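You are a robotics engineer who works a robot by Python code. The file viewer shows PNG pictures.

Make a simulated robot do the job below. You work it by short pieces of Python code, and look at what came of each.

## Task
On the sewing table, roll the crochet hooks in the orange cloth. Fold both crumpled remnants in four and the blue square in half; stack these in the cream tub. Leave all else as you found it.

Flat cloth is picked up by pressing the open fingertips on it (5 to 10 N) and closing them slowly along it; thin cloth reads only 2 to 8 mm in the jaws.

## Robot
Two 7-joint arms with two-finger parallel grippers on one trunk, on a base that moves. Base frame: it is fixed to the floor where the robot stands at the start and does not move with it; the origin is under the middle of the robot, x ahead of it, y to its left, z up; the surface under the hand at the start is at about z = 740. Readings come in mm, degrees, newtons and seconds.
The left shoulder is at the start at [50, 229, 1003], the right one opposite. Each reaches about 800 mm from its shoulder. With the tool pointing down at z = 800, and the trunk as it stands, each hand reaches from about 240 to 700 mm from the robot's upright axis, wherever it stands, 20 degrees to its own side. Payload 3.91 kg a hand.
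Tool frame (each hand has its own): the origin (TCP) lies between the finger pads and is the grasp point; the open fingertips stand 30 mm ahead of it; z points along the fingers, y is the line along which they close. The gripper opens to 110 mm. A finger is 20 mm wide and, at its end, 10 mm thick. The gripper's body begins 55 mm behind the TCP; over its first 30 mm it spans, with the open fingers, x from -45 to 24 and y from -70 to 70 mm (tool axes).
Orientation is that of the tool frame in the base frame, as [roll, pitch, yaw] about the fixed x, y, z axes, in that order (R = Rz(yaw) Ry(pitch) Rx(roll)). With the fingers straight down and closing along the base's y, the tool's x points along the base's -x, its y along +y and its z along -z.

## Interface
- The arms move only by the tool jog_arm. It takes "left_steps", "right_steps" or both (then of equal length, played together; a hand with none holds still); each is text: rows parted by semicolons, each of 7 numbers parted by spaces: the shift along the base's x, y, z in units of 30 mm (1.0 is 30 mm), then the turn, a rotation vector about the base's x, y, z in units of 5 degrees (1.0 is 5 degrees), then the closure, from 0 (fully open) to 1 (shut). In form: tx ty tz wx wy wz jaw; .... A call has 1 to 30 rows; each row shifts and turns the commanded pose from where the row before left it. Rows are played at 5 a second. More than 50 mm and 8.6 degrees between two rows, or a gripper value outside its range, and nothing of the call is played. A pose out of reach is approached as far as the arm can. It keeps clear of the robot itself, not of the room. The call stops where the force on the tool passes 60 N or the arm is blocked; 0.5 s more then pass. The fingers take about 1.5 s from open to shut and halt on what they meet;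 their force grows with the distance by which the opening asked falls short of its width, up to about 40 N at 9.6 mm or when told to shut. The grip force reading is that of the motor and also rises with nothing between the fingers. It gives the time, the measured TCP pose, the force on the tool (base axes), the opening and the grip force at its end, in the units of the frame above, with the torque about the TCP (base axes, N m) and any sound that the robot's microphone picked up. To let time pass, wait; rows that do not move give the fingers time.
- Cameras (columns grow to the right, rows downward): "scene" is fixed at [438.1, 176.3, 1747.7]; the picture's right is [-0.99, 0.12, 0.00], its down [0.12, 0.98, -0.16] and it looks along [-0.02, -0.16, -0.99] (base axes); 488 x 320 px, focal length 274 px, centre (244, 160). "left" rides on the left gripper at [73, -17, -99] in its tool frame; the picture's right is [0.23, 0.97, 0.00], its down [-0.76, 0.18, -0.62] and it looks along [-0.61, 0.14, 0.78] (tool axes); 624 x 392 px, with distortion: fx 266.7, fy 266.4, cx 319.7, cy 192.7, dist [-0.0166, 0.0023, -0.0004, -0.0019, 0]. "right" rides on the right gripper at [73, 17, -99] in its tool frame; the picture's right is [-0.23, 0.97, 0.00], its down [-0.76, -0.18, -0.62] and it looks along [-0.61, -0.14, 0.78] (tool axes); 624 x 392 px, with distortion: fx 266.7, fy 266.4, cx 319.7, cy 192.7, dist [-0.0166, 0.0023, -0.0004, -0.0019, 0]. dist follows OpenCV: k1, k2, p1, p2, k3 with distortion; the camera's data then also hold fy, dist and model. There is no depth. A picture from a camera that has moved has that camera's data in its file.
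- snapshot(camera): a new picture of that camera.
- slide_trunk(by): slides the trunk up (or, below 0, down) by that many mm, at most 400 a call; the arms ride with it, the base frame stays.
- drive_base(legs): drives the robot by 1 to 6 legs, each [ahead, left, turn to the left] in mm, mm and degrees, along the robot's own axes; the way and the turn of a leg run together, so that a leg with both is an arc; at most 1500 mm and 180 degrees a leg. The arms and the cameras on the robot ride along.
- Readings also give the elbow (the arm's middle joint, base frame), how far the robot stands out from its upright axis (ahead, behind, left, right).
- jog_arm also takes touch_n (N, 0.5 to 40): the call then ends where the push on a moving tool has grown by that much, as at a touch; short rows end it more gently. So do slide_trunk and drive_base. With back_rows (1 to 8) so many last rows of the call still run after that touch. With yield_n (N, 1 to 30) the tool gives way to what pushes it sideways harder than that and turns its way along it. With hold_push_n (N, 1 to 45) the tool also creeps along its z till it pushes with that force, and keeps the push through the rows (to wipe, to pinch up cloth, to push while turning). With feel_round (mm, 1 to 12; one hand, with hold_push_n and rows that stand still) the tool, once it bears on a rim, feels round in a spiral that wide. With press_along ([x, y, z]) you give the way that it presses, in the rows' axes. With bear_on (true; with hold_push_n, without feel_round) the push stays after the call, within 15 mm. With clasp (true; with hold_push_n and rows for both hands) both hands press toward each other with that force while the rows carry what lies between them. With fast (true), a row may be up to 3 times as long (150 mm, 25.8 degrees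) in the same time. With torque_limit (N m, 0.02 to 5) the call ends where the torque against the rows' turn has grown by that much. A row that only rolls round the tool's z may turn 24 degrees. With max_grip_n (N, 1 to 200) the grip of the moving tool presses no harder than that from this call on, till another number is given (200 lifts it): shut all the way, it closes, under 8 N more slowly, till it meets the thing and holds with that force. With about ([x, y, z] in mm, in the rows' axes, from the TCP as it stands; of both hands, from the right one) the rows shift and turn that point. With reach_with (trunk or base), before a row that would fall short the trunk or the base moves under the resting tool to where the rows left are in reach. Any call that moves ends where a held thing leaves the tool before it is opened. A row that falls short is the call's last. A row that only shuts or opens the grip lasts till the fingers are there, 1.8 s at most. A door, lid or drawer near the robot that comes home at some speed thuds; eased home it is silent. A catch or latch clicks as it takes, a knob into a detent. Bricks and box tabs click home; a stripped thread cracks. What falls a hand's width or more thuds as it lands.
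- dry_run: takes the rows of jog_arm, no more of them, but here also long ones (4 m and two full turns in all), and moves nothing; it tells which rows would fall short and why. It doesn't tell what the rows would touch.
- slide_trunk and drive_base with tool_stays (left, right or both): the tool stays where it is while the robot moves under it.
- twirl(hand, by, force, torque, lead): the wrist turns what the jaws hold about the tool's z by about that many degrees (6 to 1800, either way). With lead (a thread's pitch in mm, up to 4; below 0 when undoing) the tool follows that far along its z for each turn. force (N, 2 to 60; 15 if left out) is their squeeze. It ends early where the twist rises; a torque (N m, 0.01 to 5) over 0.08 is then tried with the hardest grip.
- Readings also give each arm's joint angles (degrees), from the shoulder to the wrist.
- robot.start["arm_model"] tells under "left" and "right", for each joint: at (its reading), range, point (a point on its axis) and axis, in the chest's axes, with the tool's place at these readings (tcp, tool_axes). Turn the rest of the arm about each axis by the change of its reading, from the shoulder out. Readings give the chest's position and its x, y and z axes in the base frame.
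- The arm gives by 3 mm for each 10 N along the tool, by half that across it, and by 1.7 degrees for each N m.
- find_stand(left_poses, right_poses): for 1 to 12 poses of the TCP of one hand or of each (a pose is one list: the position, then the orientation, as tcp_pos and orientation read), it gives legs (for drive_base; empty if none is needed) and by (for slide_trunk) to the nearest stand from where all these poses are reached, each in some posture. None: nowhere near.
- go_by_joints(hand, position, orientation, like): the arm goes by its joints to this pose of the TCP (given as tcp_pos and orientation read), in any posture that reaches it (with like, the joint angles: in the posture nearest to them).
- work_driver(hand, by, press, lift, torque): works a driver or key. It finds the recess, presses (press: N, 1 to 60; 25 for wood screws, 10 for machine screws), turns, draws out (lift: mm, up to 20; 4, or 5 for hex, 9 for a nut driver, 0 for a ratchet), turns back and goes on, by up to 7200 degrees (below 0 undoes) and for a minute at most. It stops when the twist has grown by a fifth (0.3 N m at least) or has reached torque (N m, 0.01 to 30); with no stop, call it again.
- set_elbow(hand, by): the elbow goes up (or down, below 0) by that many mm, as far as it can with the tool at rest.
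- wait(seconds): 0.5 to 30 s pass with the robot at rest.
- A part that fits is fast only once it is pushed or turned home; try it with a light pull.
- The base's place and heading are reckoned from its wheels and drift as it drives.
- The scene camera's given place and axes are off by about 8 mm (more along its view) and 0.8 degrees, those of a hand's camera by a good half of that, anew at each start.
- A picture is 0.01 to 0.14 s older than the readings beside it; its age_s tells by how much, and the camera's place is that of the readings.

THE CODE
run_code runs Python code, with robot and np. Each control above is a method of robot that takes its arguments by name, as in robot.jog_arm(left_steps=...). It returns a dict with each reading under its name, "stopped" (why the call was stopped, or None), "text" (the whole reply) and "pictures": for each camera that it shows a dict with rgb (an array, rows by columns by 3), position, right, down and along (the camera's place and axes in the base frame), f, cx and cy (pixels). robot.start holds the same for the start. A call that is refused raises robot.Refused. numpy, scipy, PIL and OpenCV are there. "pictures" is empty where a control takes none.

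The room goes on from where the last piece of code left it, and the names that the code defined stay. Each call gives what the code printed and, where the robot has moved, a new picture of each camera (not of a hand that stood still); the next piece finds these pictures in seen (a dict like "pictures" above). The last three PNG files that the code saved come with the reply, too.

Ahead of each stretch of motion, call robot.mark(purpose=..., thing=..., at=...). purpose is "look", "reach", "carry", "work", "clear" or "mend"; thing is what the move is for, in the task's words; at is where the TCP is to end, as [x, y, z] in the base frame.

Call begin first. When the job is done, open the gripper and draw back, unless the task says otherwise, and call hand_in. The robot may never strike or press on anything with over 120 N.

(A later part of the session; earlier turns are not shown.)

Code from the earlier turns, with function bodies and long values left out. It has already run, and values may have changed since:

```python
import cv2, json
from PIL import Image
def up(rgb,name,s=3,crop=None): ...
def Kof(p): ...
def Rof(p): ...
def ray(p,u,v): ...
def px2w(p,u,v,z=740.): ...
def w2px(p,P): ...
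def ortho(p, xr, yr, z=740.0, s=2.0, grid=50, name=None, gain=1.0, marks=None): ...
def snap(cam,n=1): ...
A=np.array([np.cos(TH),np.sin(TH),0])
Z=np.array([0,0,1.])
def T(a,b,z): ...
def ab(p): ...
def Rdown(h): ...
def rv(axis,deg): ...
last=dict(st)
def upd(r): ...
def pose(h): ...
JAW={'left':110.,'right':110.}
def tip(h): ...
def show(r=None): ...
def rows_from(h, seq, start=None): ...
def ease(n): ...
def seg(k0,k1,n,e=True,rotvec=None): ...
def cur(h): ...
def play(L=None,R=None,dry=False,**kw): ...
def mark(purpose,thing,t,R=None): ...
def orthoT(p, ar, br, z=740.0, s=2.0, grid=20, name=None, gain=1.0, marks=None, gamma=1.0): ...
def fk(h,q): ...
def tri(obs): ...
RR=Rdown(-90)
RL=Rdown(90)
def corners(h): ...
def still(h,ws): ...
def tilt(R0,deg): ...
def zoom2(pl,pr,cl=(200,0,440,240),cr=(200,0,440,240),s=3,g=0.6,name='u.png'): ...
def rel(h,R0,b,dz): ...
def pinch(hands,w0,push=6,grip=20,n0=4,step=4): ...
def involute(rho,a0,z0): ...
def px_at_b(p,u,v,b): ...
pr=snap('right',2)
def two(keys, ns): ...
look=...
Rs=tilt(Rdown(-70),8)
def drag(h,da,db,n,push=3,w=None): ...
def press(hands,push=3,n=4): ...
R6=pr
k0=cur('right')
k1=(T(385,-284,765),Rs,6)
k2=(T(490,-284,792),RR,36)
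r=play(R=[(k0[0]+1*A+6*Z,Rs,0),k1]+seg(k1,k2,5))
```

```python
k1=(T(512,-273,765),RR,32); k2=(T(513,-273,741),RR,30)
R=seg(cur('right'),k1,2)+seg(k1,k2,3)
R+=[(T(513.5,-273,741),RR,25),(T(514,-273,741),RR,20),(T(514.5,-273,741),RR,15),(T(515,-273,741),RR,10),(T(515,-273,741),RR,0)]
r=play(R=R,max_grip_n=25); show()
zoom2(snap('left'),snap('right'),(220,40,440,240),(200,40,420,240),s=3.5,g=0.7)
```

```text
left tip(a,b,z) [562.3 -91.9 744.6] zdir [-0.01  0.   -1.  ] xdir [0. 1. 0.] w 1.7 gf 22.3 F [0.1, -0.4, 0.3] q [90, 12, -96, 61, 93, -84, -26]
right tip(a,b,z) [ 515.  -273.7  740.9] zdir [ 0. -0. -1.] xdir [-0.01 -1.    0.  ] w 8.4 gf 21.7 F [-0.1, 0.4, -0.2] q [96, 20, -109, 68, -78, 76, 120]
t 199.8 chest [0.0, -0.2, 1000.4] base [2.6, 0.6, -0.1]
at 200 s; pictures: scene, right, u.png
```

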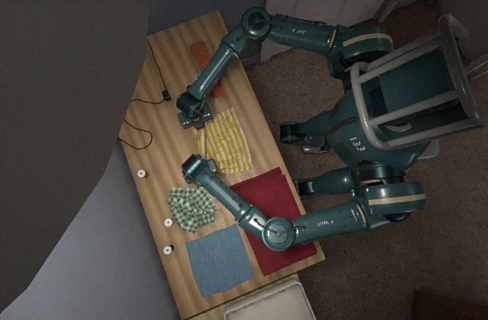

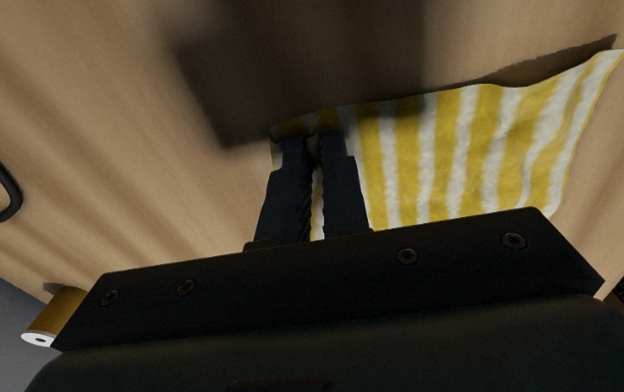

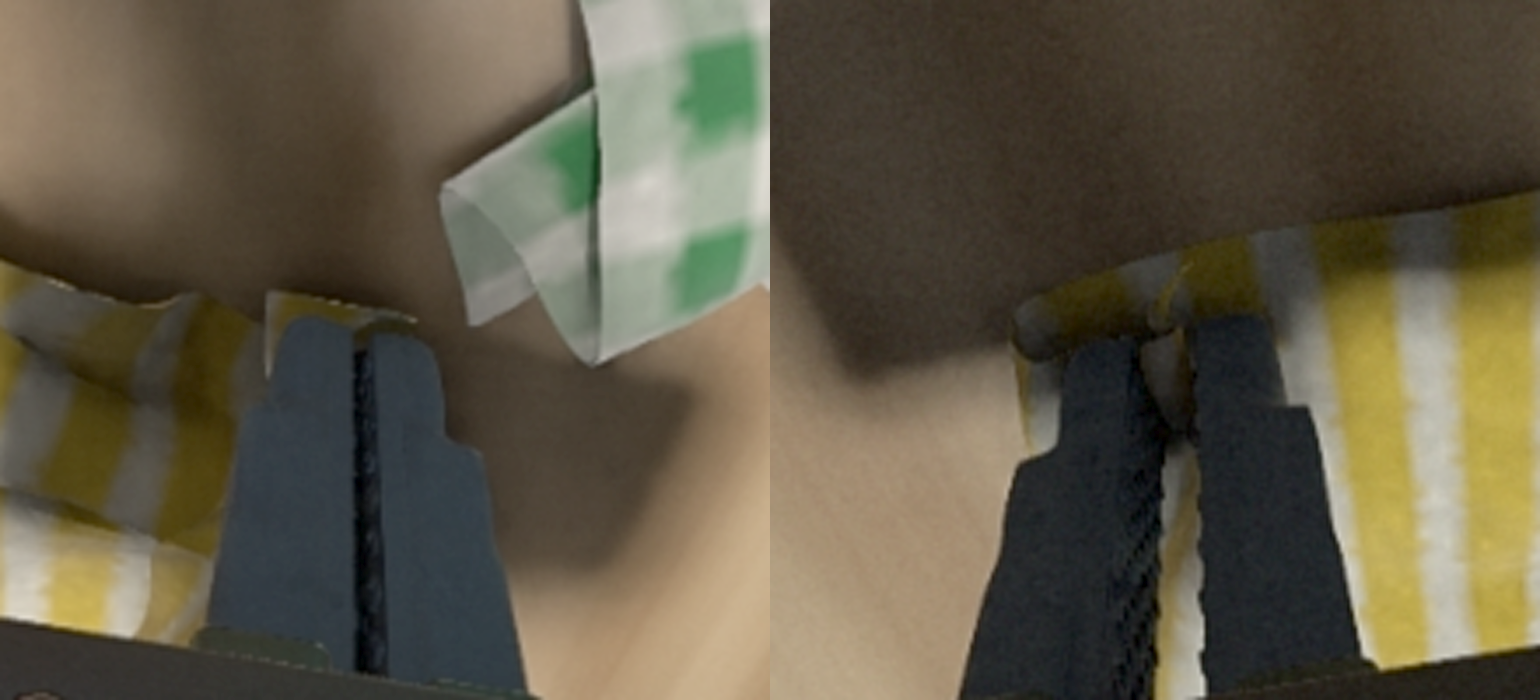

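```python
mark('work','fold the yellow remnant in half',T(400,-273,742))
L,R=two([((T(545,-88,768),RL,0),(T(512,-275,762),RR,0)),
         ((T(490,-80,790),RL,0),(T(470,-274,785),RR,0)),
         ((T(440,-76,778),RL,0),(T(425,-273,775),RR,0)),
         ((T(418,-75,752),RL,0),(T(401,-273,750),RR,0))],[(2,True),(3,False),(3,False),(3,True)])
d=play(L=L,R=R,dry=True)
if 'every row' in d['text']:
    r=play(L=L,R=R); show(); look((320,560),(-340,-20),2.6)
```

```text
every row is in reach
left tip(a,b,z) [418.  -75.6 751.9] zdir [ 0. -0. -1.] xdir [-0.01  1.   -0.  ] w 1.7 gf 22.7 F [0.6, -1.7, 0.2] q [92, 22, -97, 101, 90, -83, 4]
right tip(a,b,z) [ 401.1 -272.4  751.1] zdir [-0.    0.01 -1.  ] xdir [ 0.   -1.   -0.01] w 7.5 gf 26.4 F [-0.4, 1.7, -0.3] q [103, 37, -112, 102, -82, 74, 136]
t 202.5 chest [0.0, -0.2, 1000.2] base [2.6, 0.6, -0.1]
at 202 s; pictures: scene, right, left, g.png, s.png
```

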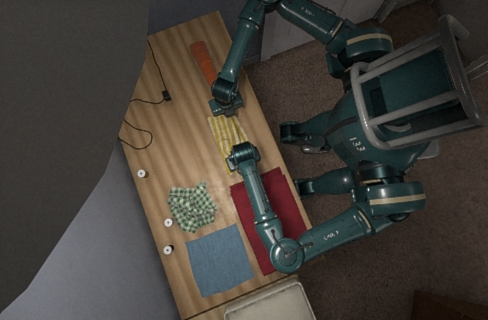

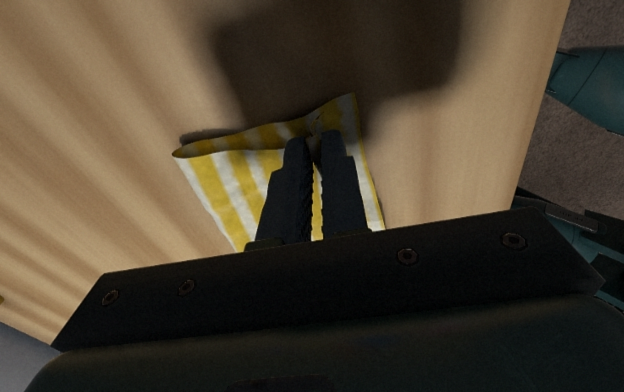

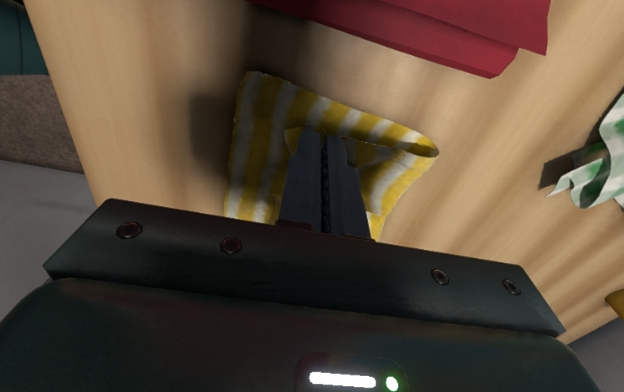

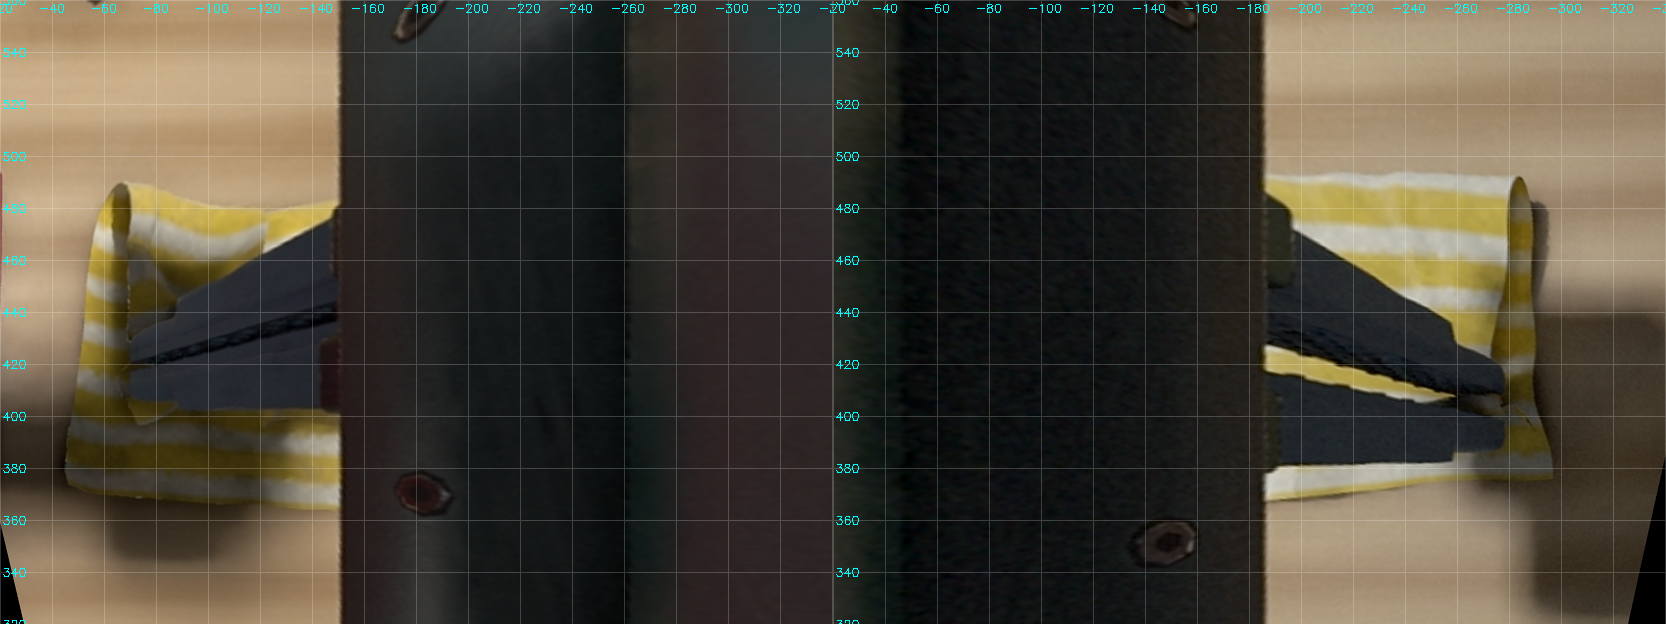

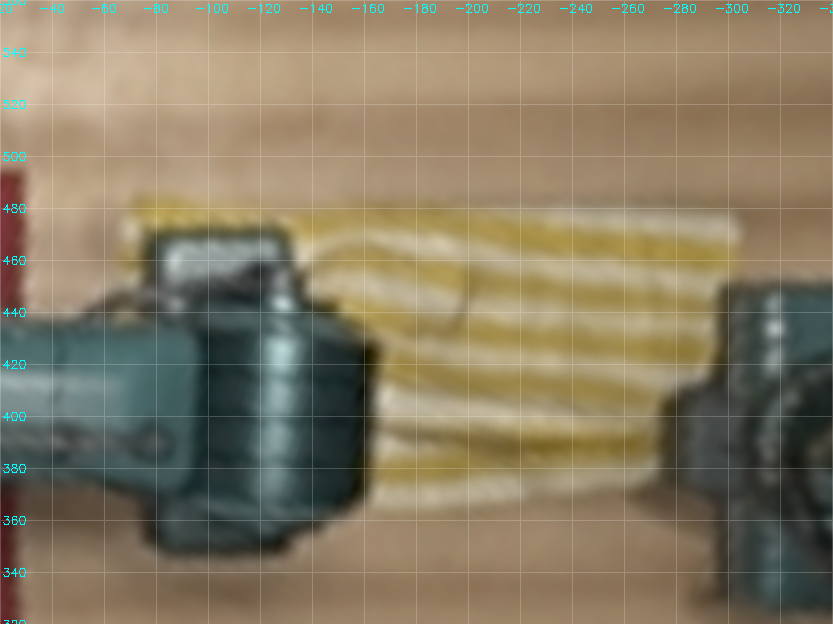

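```python
L,R=two([((T(416,-76,743),RL,0),(T(398,-272,742),RR,0))],[(2,True)])
r=play(L=L,R=R); r=press(['left','right'],2.5,3); show(r)
def unpinch(hands,dirv,w1=32,push=2.5,n=5,w0=None):
    a={}
    for h in hands:
        w_0=last[h+'_gripper_width']; rows=[]; prev=w_0
        for w in np.linspace(12,w1,n):
            dv=np.asarray(dirv)*(w-prev)/2/30; prev=w
            rows.append('%.4f %.4f 0 0 0 0 %.4f'%(dv[0],dv[1],1-w/110))
        a[h+'_steps']='; '.join(rows); JAW[h]=w1
    return upd(robot.jog_arm(**a,hold_push_n=push))
r=unpinch(['left','right'],-A); show(r)
zoom2(snap('left'),snap('right'),(200,40,460,240),(160,40,420,240),s=3,g=0.7,name='v.png')
mark('clear','yellow remnant',T(385,-285,800))
l0,r0=cur('left'),cur('right')
L,R=two([((l0[0]+15*Z,RL,34),(r0[0]+15*Z,RR,34)),((T(400,-70,790),RL,70),(T(390,-280,790),RR,70))],[(2,True),(3,True)])
r=play(L=L,R=R); look((320,560),(-340,-20),2.6)
```

```text
left tip(a,b,z) [415.8 -75.6 742.5] zdir [ 0.    0.01 -1.  ] xdir [0.   1.   0.01] w 1.7 gf 22.7 F [0.6, -1.0, 1.9] q [91, 21, -98, 101, 89, -83, 4]
right tip(a,b,z) [ 397.9 -272.3  738.2] zdir [-0. -0. -1.] xdir [ 0. -1.  0.] w 7.5 gf 26.9 F [-0.4, 0.9, 0.9] q [102, 37, -113, 102, -84, 73, 137]
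t 204.4 chest [-0.1, -0.2, 1000.2] base [2.6, 0.6, -0.1]
left tip(a,b,z) [401.  -75.3 742.1] zdir [ 0.01  0.01 -1.  ] xdir [0.   1.   0.01] w 32.5 gf 0.1 F [0.2, -0.1, 0.0] q [91, 21, -98, 104, 89, -83, 7]
right tip(a,b,z) [ 385.9 -272.7  738.6] zdir [ 0. -0. -1.] xdir [ 0. -1.  0.] w 32.5 gf 0.2 F [-0.4, 0.1, -0.6] q [103, 39, -114, 106, -85, 72, 138]
t 205.7 chest [-0.1, -0.2, 1000.2] base [2.6, 0.6, -0.1]
at 207 s; pictures: scene, right, left, v.png, g.png, s.png
```

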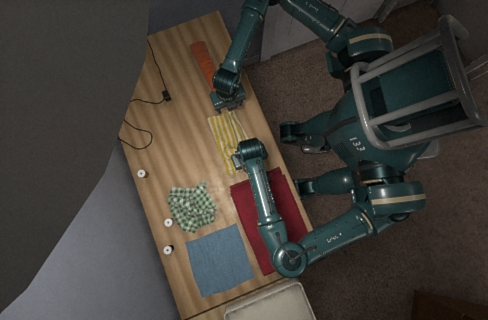

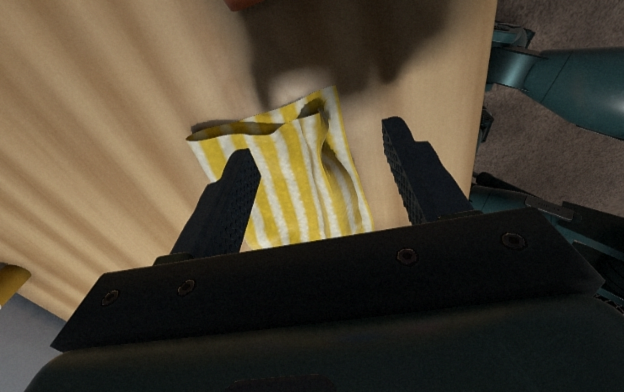

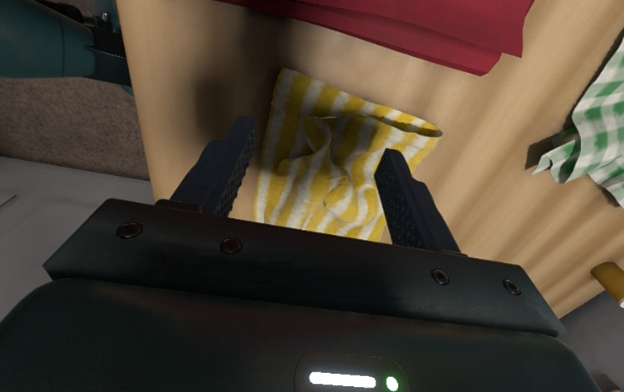

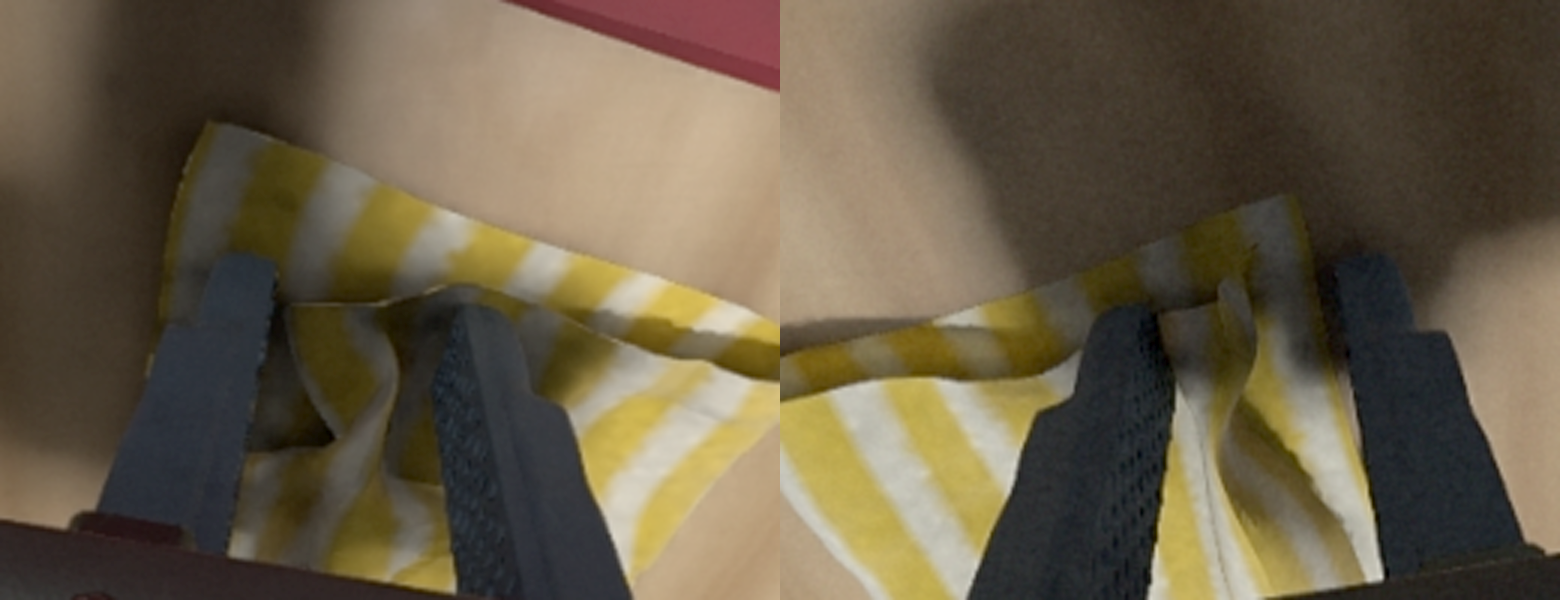

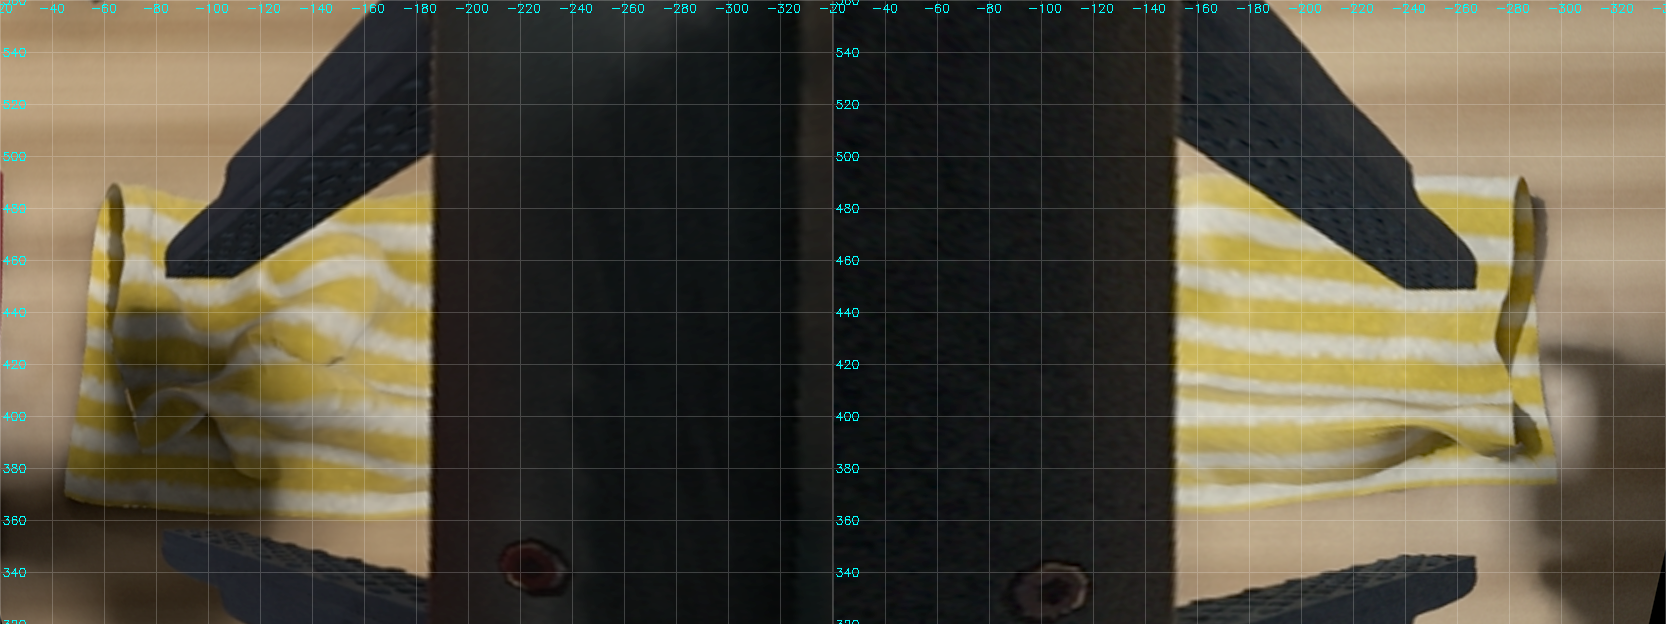

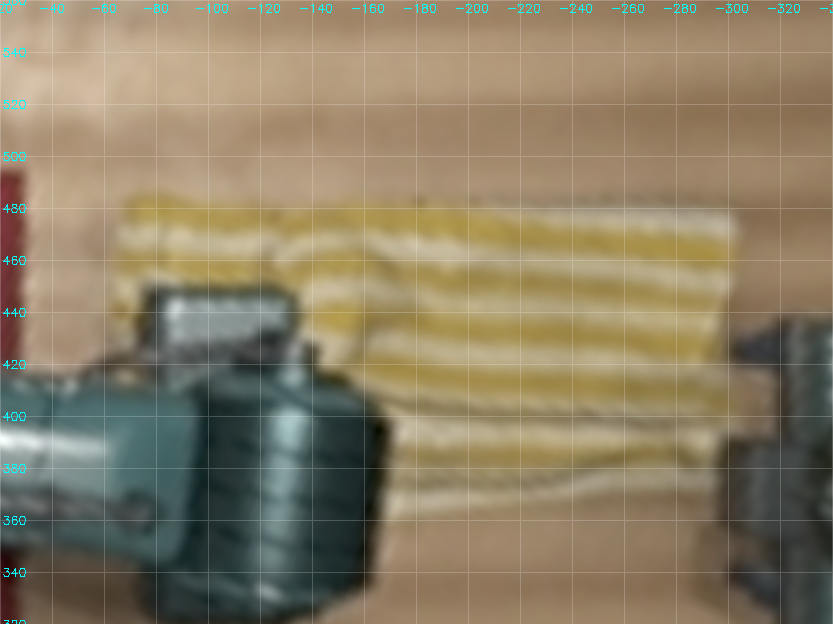

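```python
mark('work','smooth the top corner of the yellow remnant',T(378,-56,741))
L,R=two([((T(396,-80,775),RL,0),(T(450,-215,775),RR,0)),((T(395,-79,746),RL,0),(T(455,-207,744),RR,0))],[(6,True),(3,True)])
r=play(L=L,R=R); r=press(['left','right'],3,5); show(r)
dv=T(-17,24,0)/6/30
r=upd(robot.jog_arm(left_steps='; '.join(['%.4f %.4f 0 0 0 0 1'%(dv[0],dv[1])]*6),right_steps=still('right',[0]*6),hold_push_n=3)); show(r)
look((320,560),(-340,-20),2.6)
```

```text
left tip(a,b,z) [395.3 -79.1 742.2] zdir [-0.01  0.   -1.  ] xdir [0. 1. 0.] w 0.0 gf 24.1 F [0.4, -0.1, 0.5] q [90, 21, -97, 104, 89, -83, 8]
right tip(a,b,z) [ 454.8 -207.3  737.3] zdir [ 0.    0.01 -1.  ] xdir [-0.   -1.   -0.01] w 0.0 gf 5.9 F [-0.5, 0.2, 1.1] q [99, 22, -110, 87, -80, 73, 137]
t 211.2 chest [-0.1, 0.0, 1000.8] base [2.6, 0.6, -0.1]
left tip(a,b,z) [378.5 -55.4 740.4] zdir [-0.01  0.   -1.  ] xdir [0. 1. 0.] w 0.0 gf 24.6 F [1.0, -0.4, 2.4] q [90, 25, -98, 111, 88, -83, 11]
right tip(a,b,z) [ 454.7 -207.1  737.2] zdir [ 0.    0.01 -1.  ] xdir [-0.   -1.   -0.01] w 0.0 gf 6.5 F [-0.4, 0.2, 2.4] q [99, 22, -110, 87, -80, 73, 137]
t 213.0 chest [-0.2, 0.0, 1000.7] base [2.6, 0.6, -0.1]
at 213 s; pictures: scene, right, left, g.png, s.png
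```

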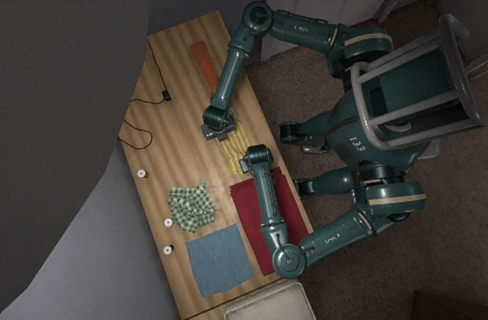

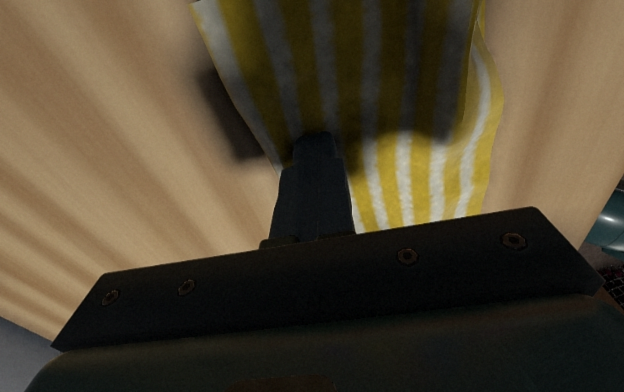

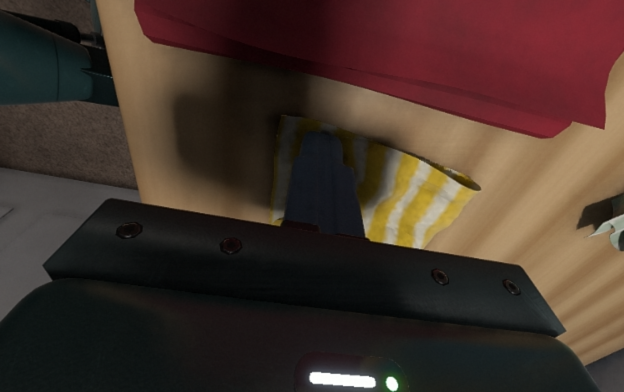

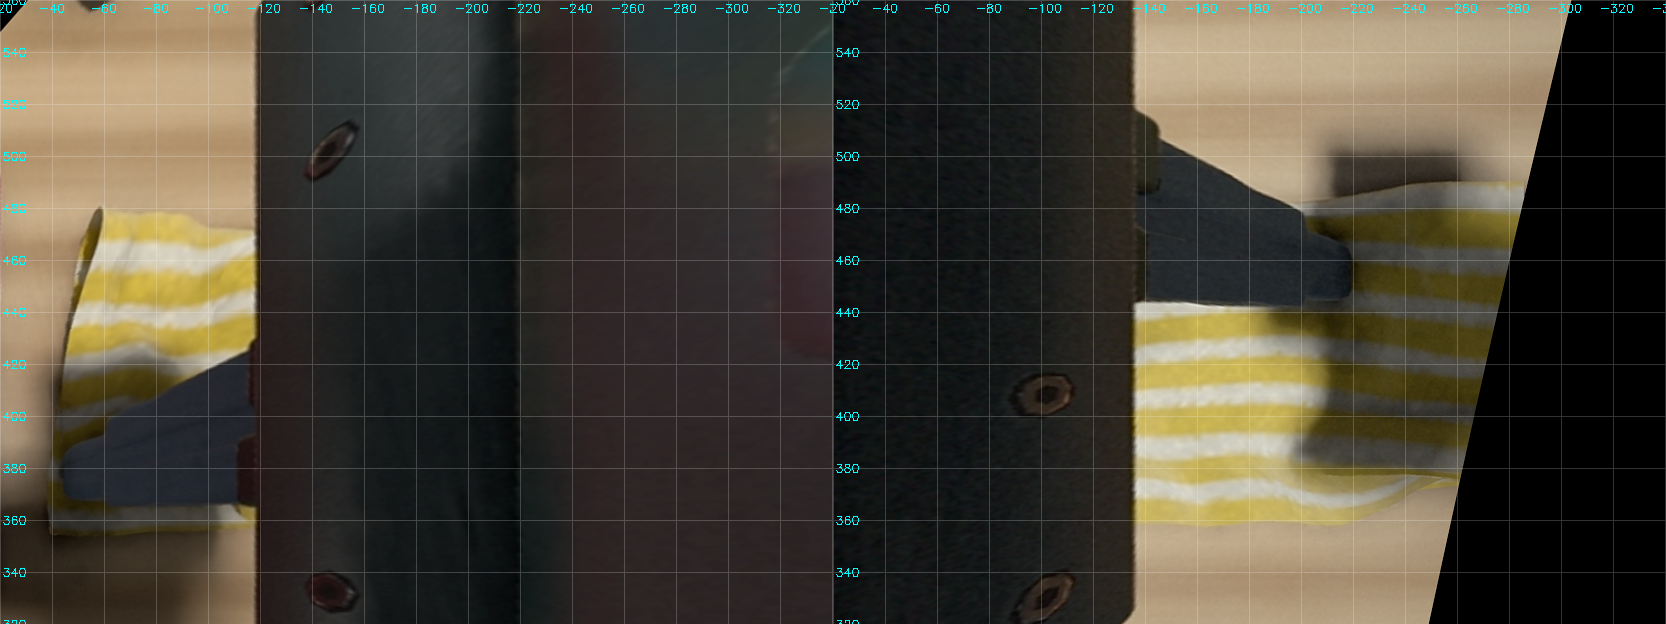

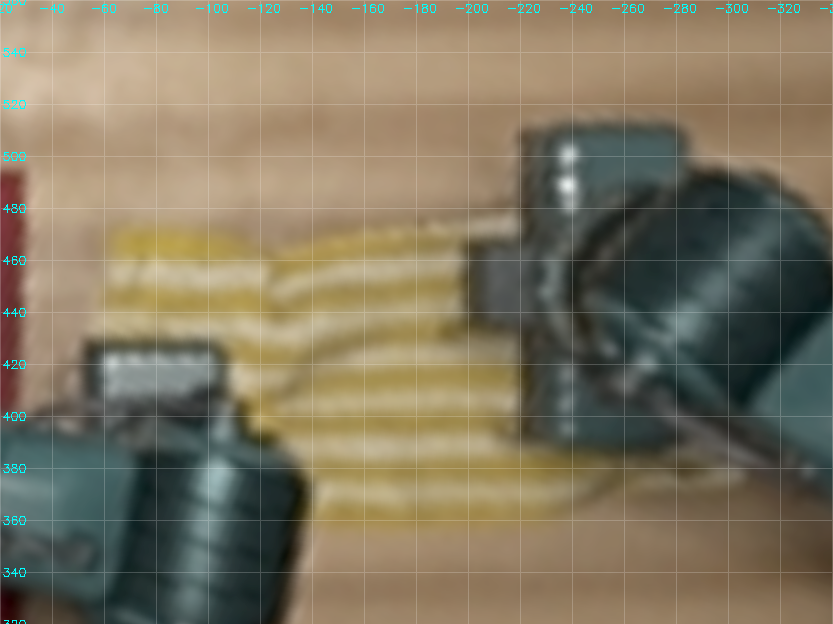

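```python
mark('reach','middle of the halved yellow remnant',T(420,-170,740))
RL2=Rdown(180)
l0,r0=cur('left'),cur('right')
l1=(l0[0]+18*Z+T(2,-3,0),Rdown(95),6); r1=(r0[0]+18*Z,RR,4)
l2=(T(420,-168,800),RL2,44); r2=(T(470,-345,815),RR,60)
s1=seg(l1,l2,11); s2=seg(l1,l2,11,e=False)
L=[l1]+[(a[0],b[1],b[2]) for a,b in zip(s1,s2)]
R=[r1]+seg(r1,r2,6)+[r2]*5
d=play(L=L,R=R,dry=True)
if 'every row' in d['text']:
    r=play(L=L,R=R); show(); look((320,540),(-340,-10),2.5)
```

```text
every row is in reach
left tip(a,b,z) [ 419.2 -167.6  798.6] zdir [-0.01  0.   -1.  ] xdir [-1.   -0.01  0.01] w 43.8 gf 0.0 F [0.1, -0.4, -0.3] q [95, 5, -93, 81, 96, -88, 92]
right tip(a,b,z) [ 469.8 -345.1  814.1] zdir [-0. -0. -1.] xdir [-0. -1.  0.] w 59.7 gf 0.0 F [-0.3, 0.2, -0.2] q [105, 35, -108, 79, -76, 84, 116]
t 215.9 chest [-0.0, -0.2, 999.9] base [2.6, 0.6, -0.1]
at 216 s; pictures: scene, right, left, g.png, s.png
```

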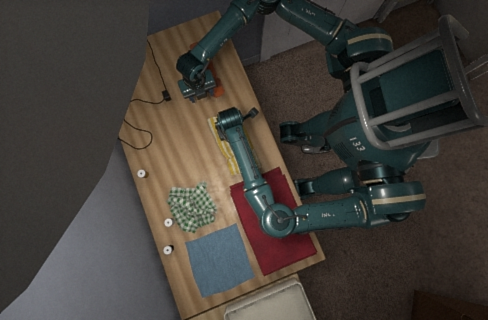

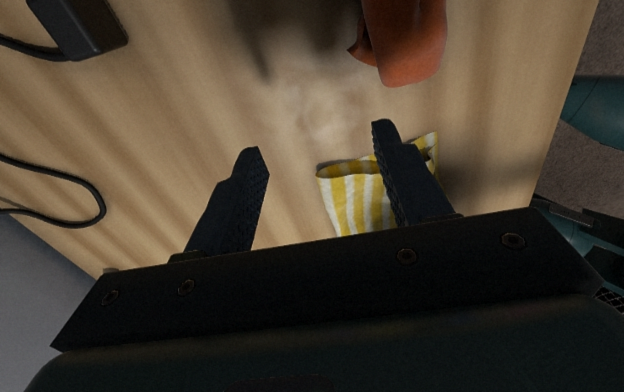

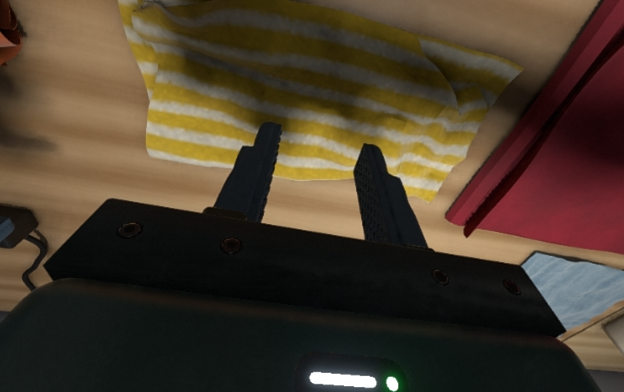

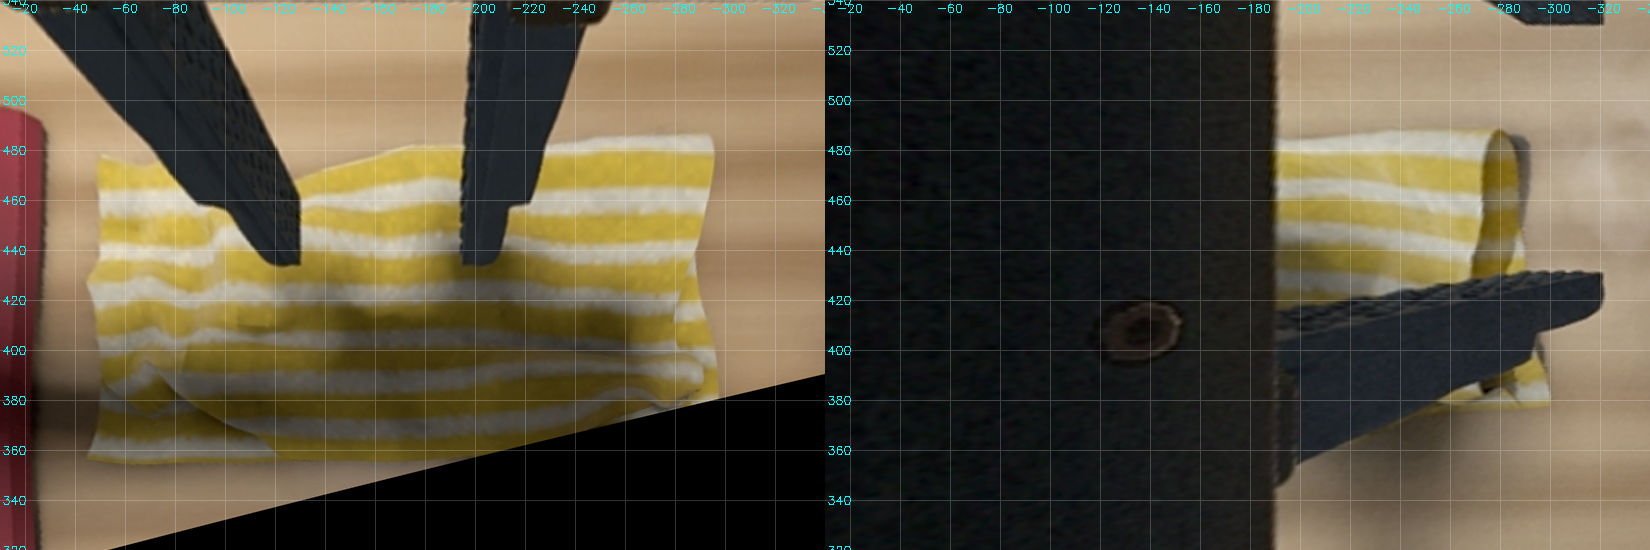

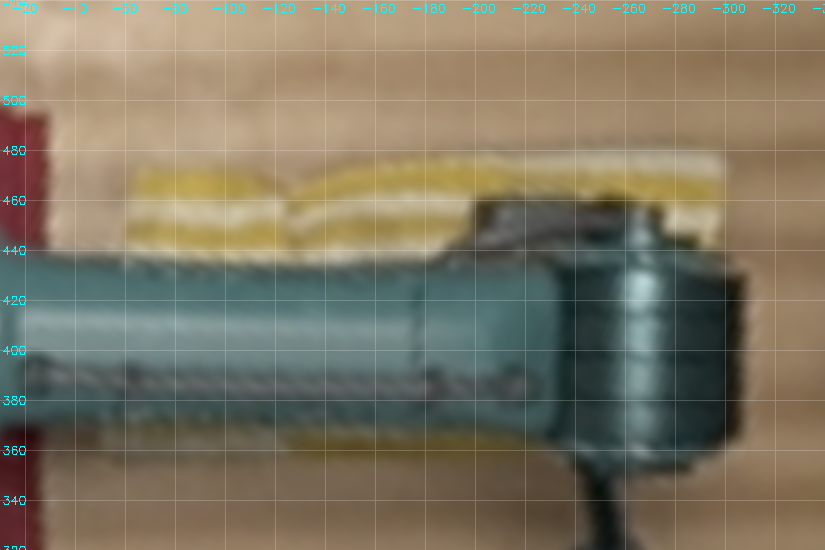

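```python
pl=snap('left',6)
im=orthoT(pl,(340,480),(-160,-30),z=741,s=7,gamma=0.6,grid=0)
im2=cv2.resize(pl['rgb'][20:160,380:540],None,fx=7,fy=7,interpolation=cv2.INTER_CUBIC); im2=(255*(im2/255.)**0.6).astype(np.uint8)
Image.fromarray(np.hstack([im,im2])).save('u.png')
pr=snap('right',4); up((255*(pr['rgb']/255.)**0.6).astype(np.uint8),'v.png',6,(330,0,480,120))
```

```text
at 216 s; pictures: v.png
```

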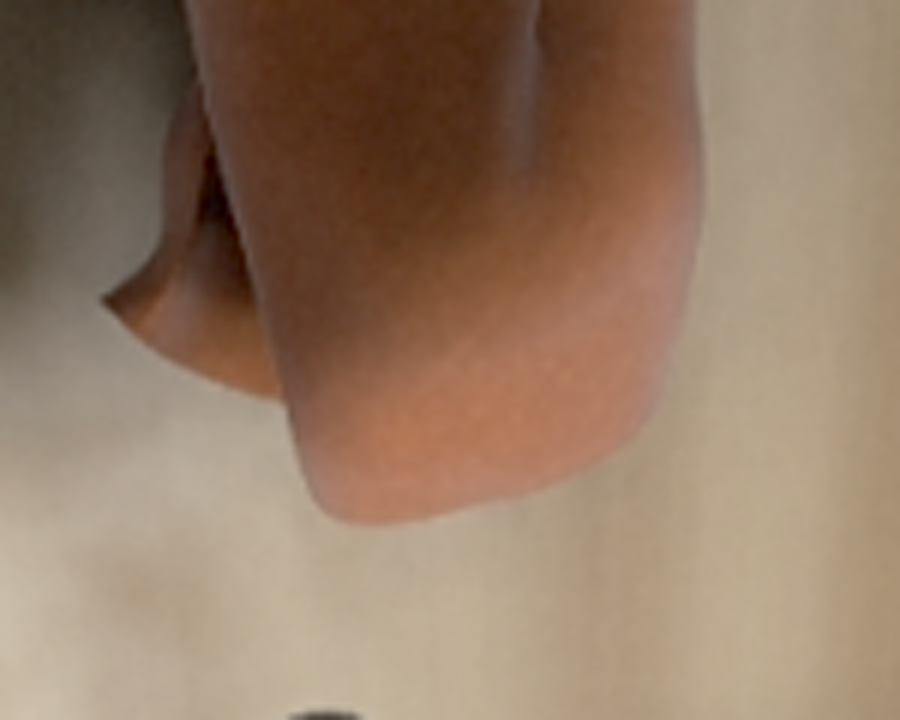

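```python
print(im.shape,im2.shape)
Image.fromarray(im).save('w1.png'); Image.fromarray(im2).save('w2.png')
```

```text
(980, 910, 3) (980, 1120, 3)
at 216 s; pictures: w1.png, w2.png
```

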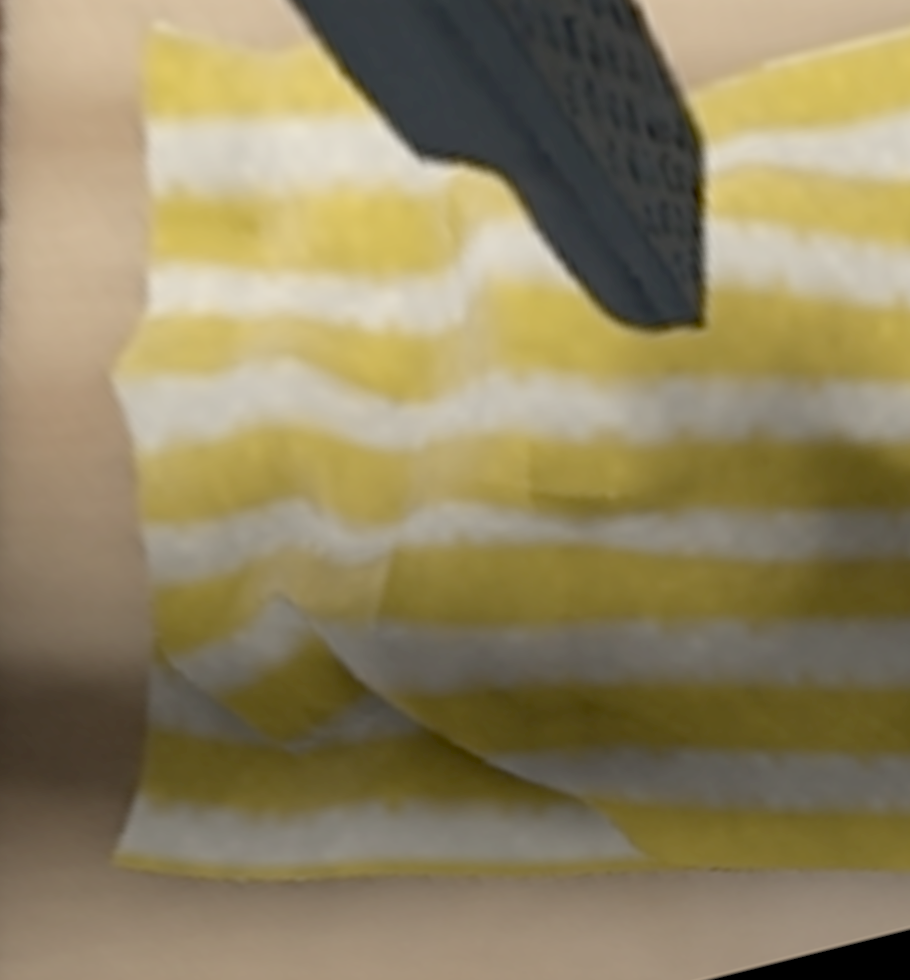

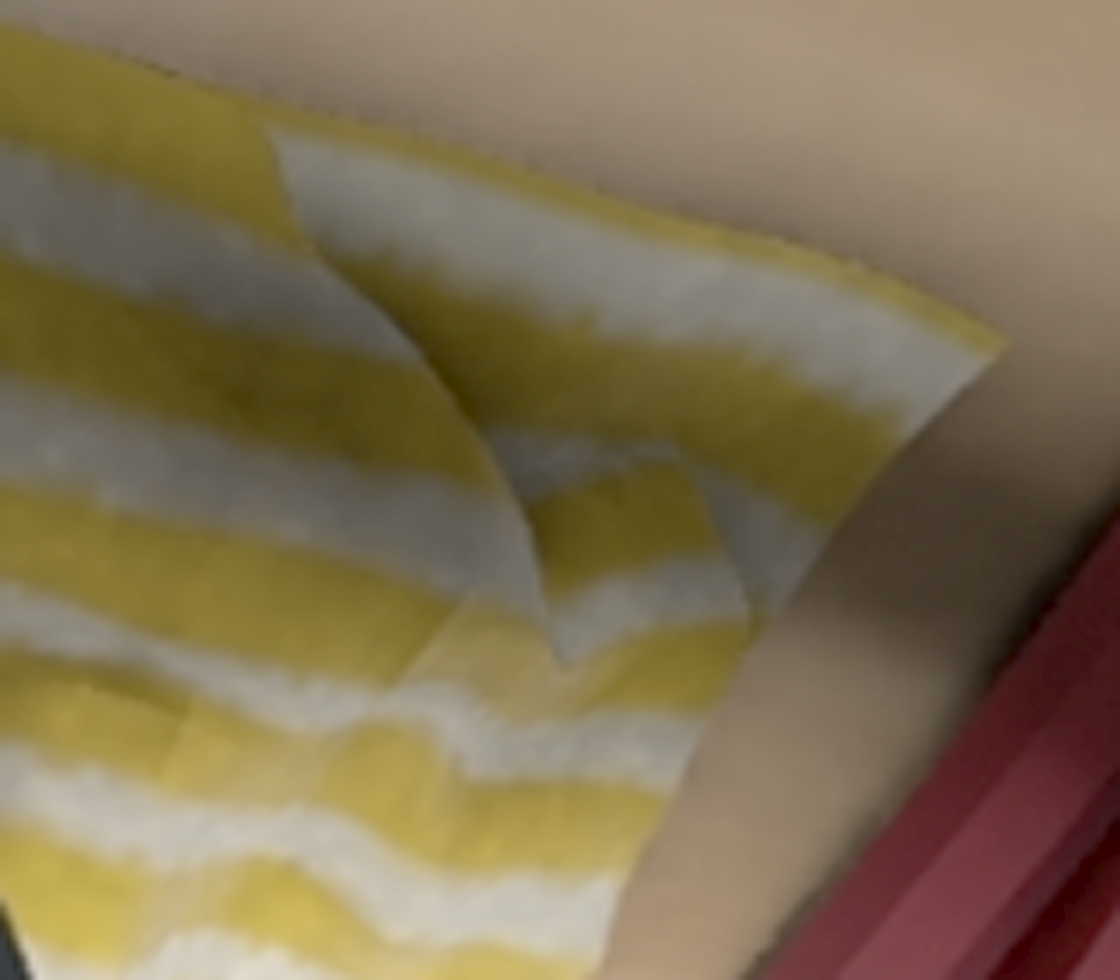

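```python
mark('mend','pleat at the top corner of the yellow remnant',T(364,-40,741))
L,R=two([((T(383,-66,775),RL2,0),(T(385,-235,775),RR,0)),((T(382,-63,745),RL2,0),(T(374,-222,742),RR,0))],[(7,True),(3,True)])
d=play(L=L,R=R,dry=True)
r=play(L=L,R=R); r=press(['left','right'],4,5); show(r)
dv=T(-17,24,0)/6/30
r=upd(robot.jog_arm(left_steps='; '.join(['%.4f %.4f 0 0 0 0 1'%(dv[0],dv[1])]*6),right_steps=still('right',[0]*6),hold_push_n=4)); show(r)
pl=snap('left',3); orthoT(pl,(320,480),(-200,-10),z=741,s=5,gamma=0.6,name='w1.png');
```

```text
every row is in reach
left tip(a,b,z) [382.3 -63.5 740.2] zdir [ 0.01 -0.   -1.  ] xdir [-1.    0.   -0.01] w 0.0 gf 27.6 F [0.4, 0.5, 5.1] q [91, 23, -98, 109, 88, -82, 101]
right tip(a,b,z) [ 374.4 -221.8  737.1] zdir [ 0.01 -0.   -1.  ] xdir [-0. -1.  0.] w 0.0 gf 31.2 F [-0.7, -0.9, 5.5] q [102, 33, -112, 109, -86, 72, 148]
t 219.6 chest [-0.7, -0.0, 1002.0] base [2.6, 0.6, -0.1]
left tip(a,b,z) [365.5 -40.2 740.2] zdir [ 0.01 -0.   -1.  ] xdir [-1.    0.   -0.01] w 0.0 gf 27.5 F [1.5, -1.0, 4.3] q [91, 27, -99, 116, 86, -82, 104]
right tip(a,b,z) [ 374.5 -221.4  737.2] zdir [ 0.01 -0.   -1.  ] xdir [-0. -1.  0.] w 0.0 gf 31.5 F [-0.5, -0.2, 4.2] q [102, 33, -112, 109, -86, 72, 148]
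t 221.3 chest [-0.5, -0.0, 1001.8] base [2.6, 0.6, -0.1]
at 221 s; pictures: scene, right, left, w1.png
```

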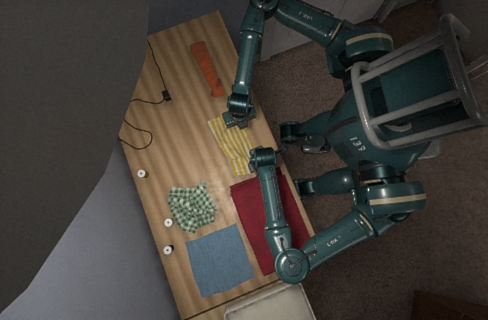

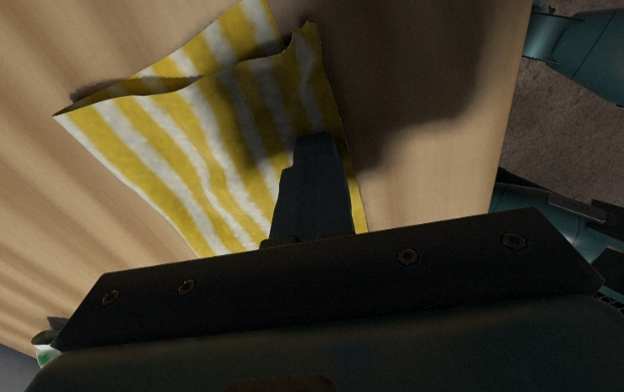

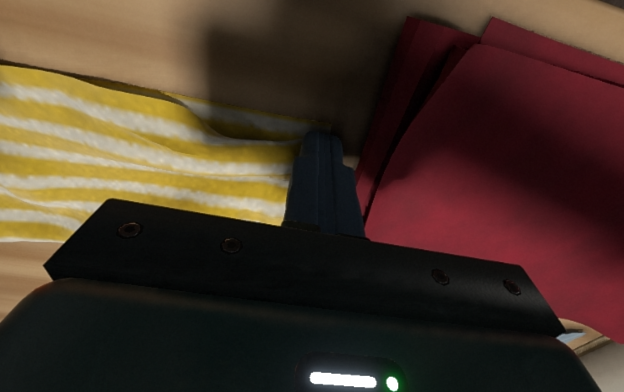

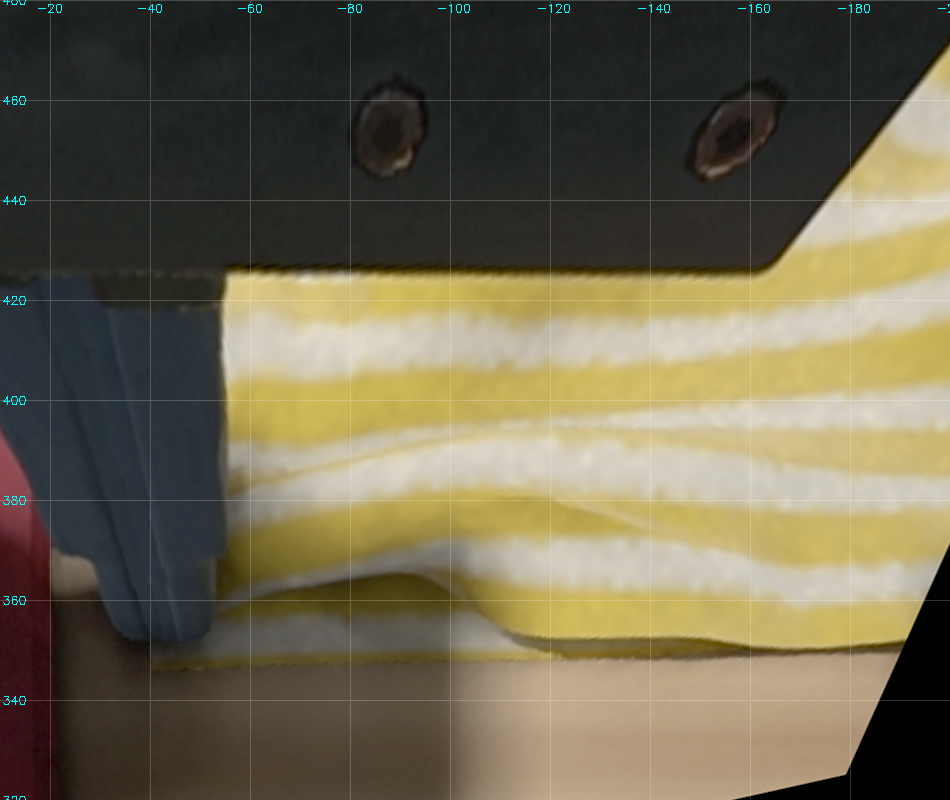

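```python
mark('reach','middle of the halved yellow remnant',T(415,-168,740))
l0,r0=cur('left'),cur('right')
L,R=two([((l0[0]+16*Z+T(1,-3,0),RL2,4),(r0[0]+16*Z,RR,4)),((T(408,-168,805),RL2,42),(T(440,-335,815),RR,60))],[(2,True),(6,True)])
r=play(L=L,R=R); show(); pl=snap('left',3); orthoT(pl,(330,510),(-320,-20),z=741,s=4,gamma=0.7,name='w1.png');
```

```text
left tip(a,b,z) [ 407.5 -167.   803.5] zdir [-0.01  0.01 -1.  ] xdir [-1.    0.    0.01] w 42.0 gf 0.1 F [0.0, -0.4, 0.4] q [94, 5, -91, 83, 95, -90, 94]
right tip(a,b,z) [ 439.9 -335.8  813.9] zdir [-0.01  0.   -1.  ] xdir [-0. -1.  0.] w 59.7 gf 0.0 F [0.0, 0.5, -0.3] q [106, 39, -108, 88, -77, 84, 121]
t 223.3 chest [0.0, 0.1, 1001.9] base [2.6, 0.6, -0.1]
at 223 s; pictures: scene, right, left, w1.png
```

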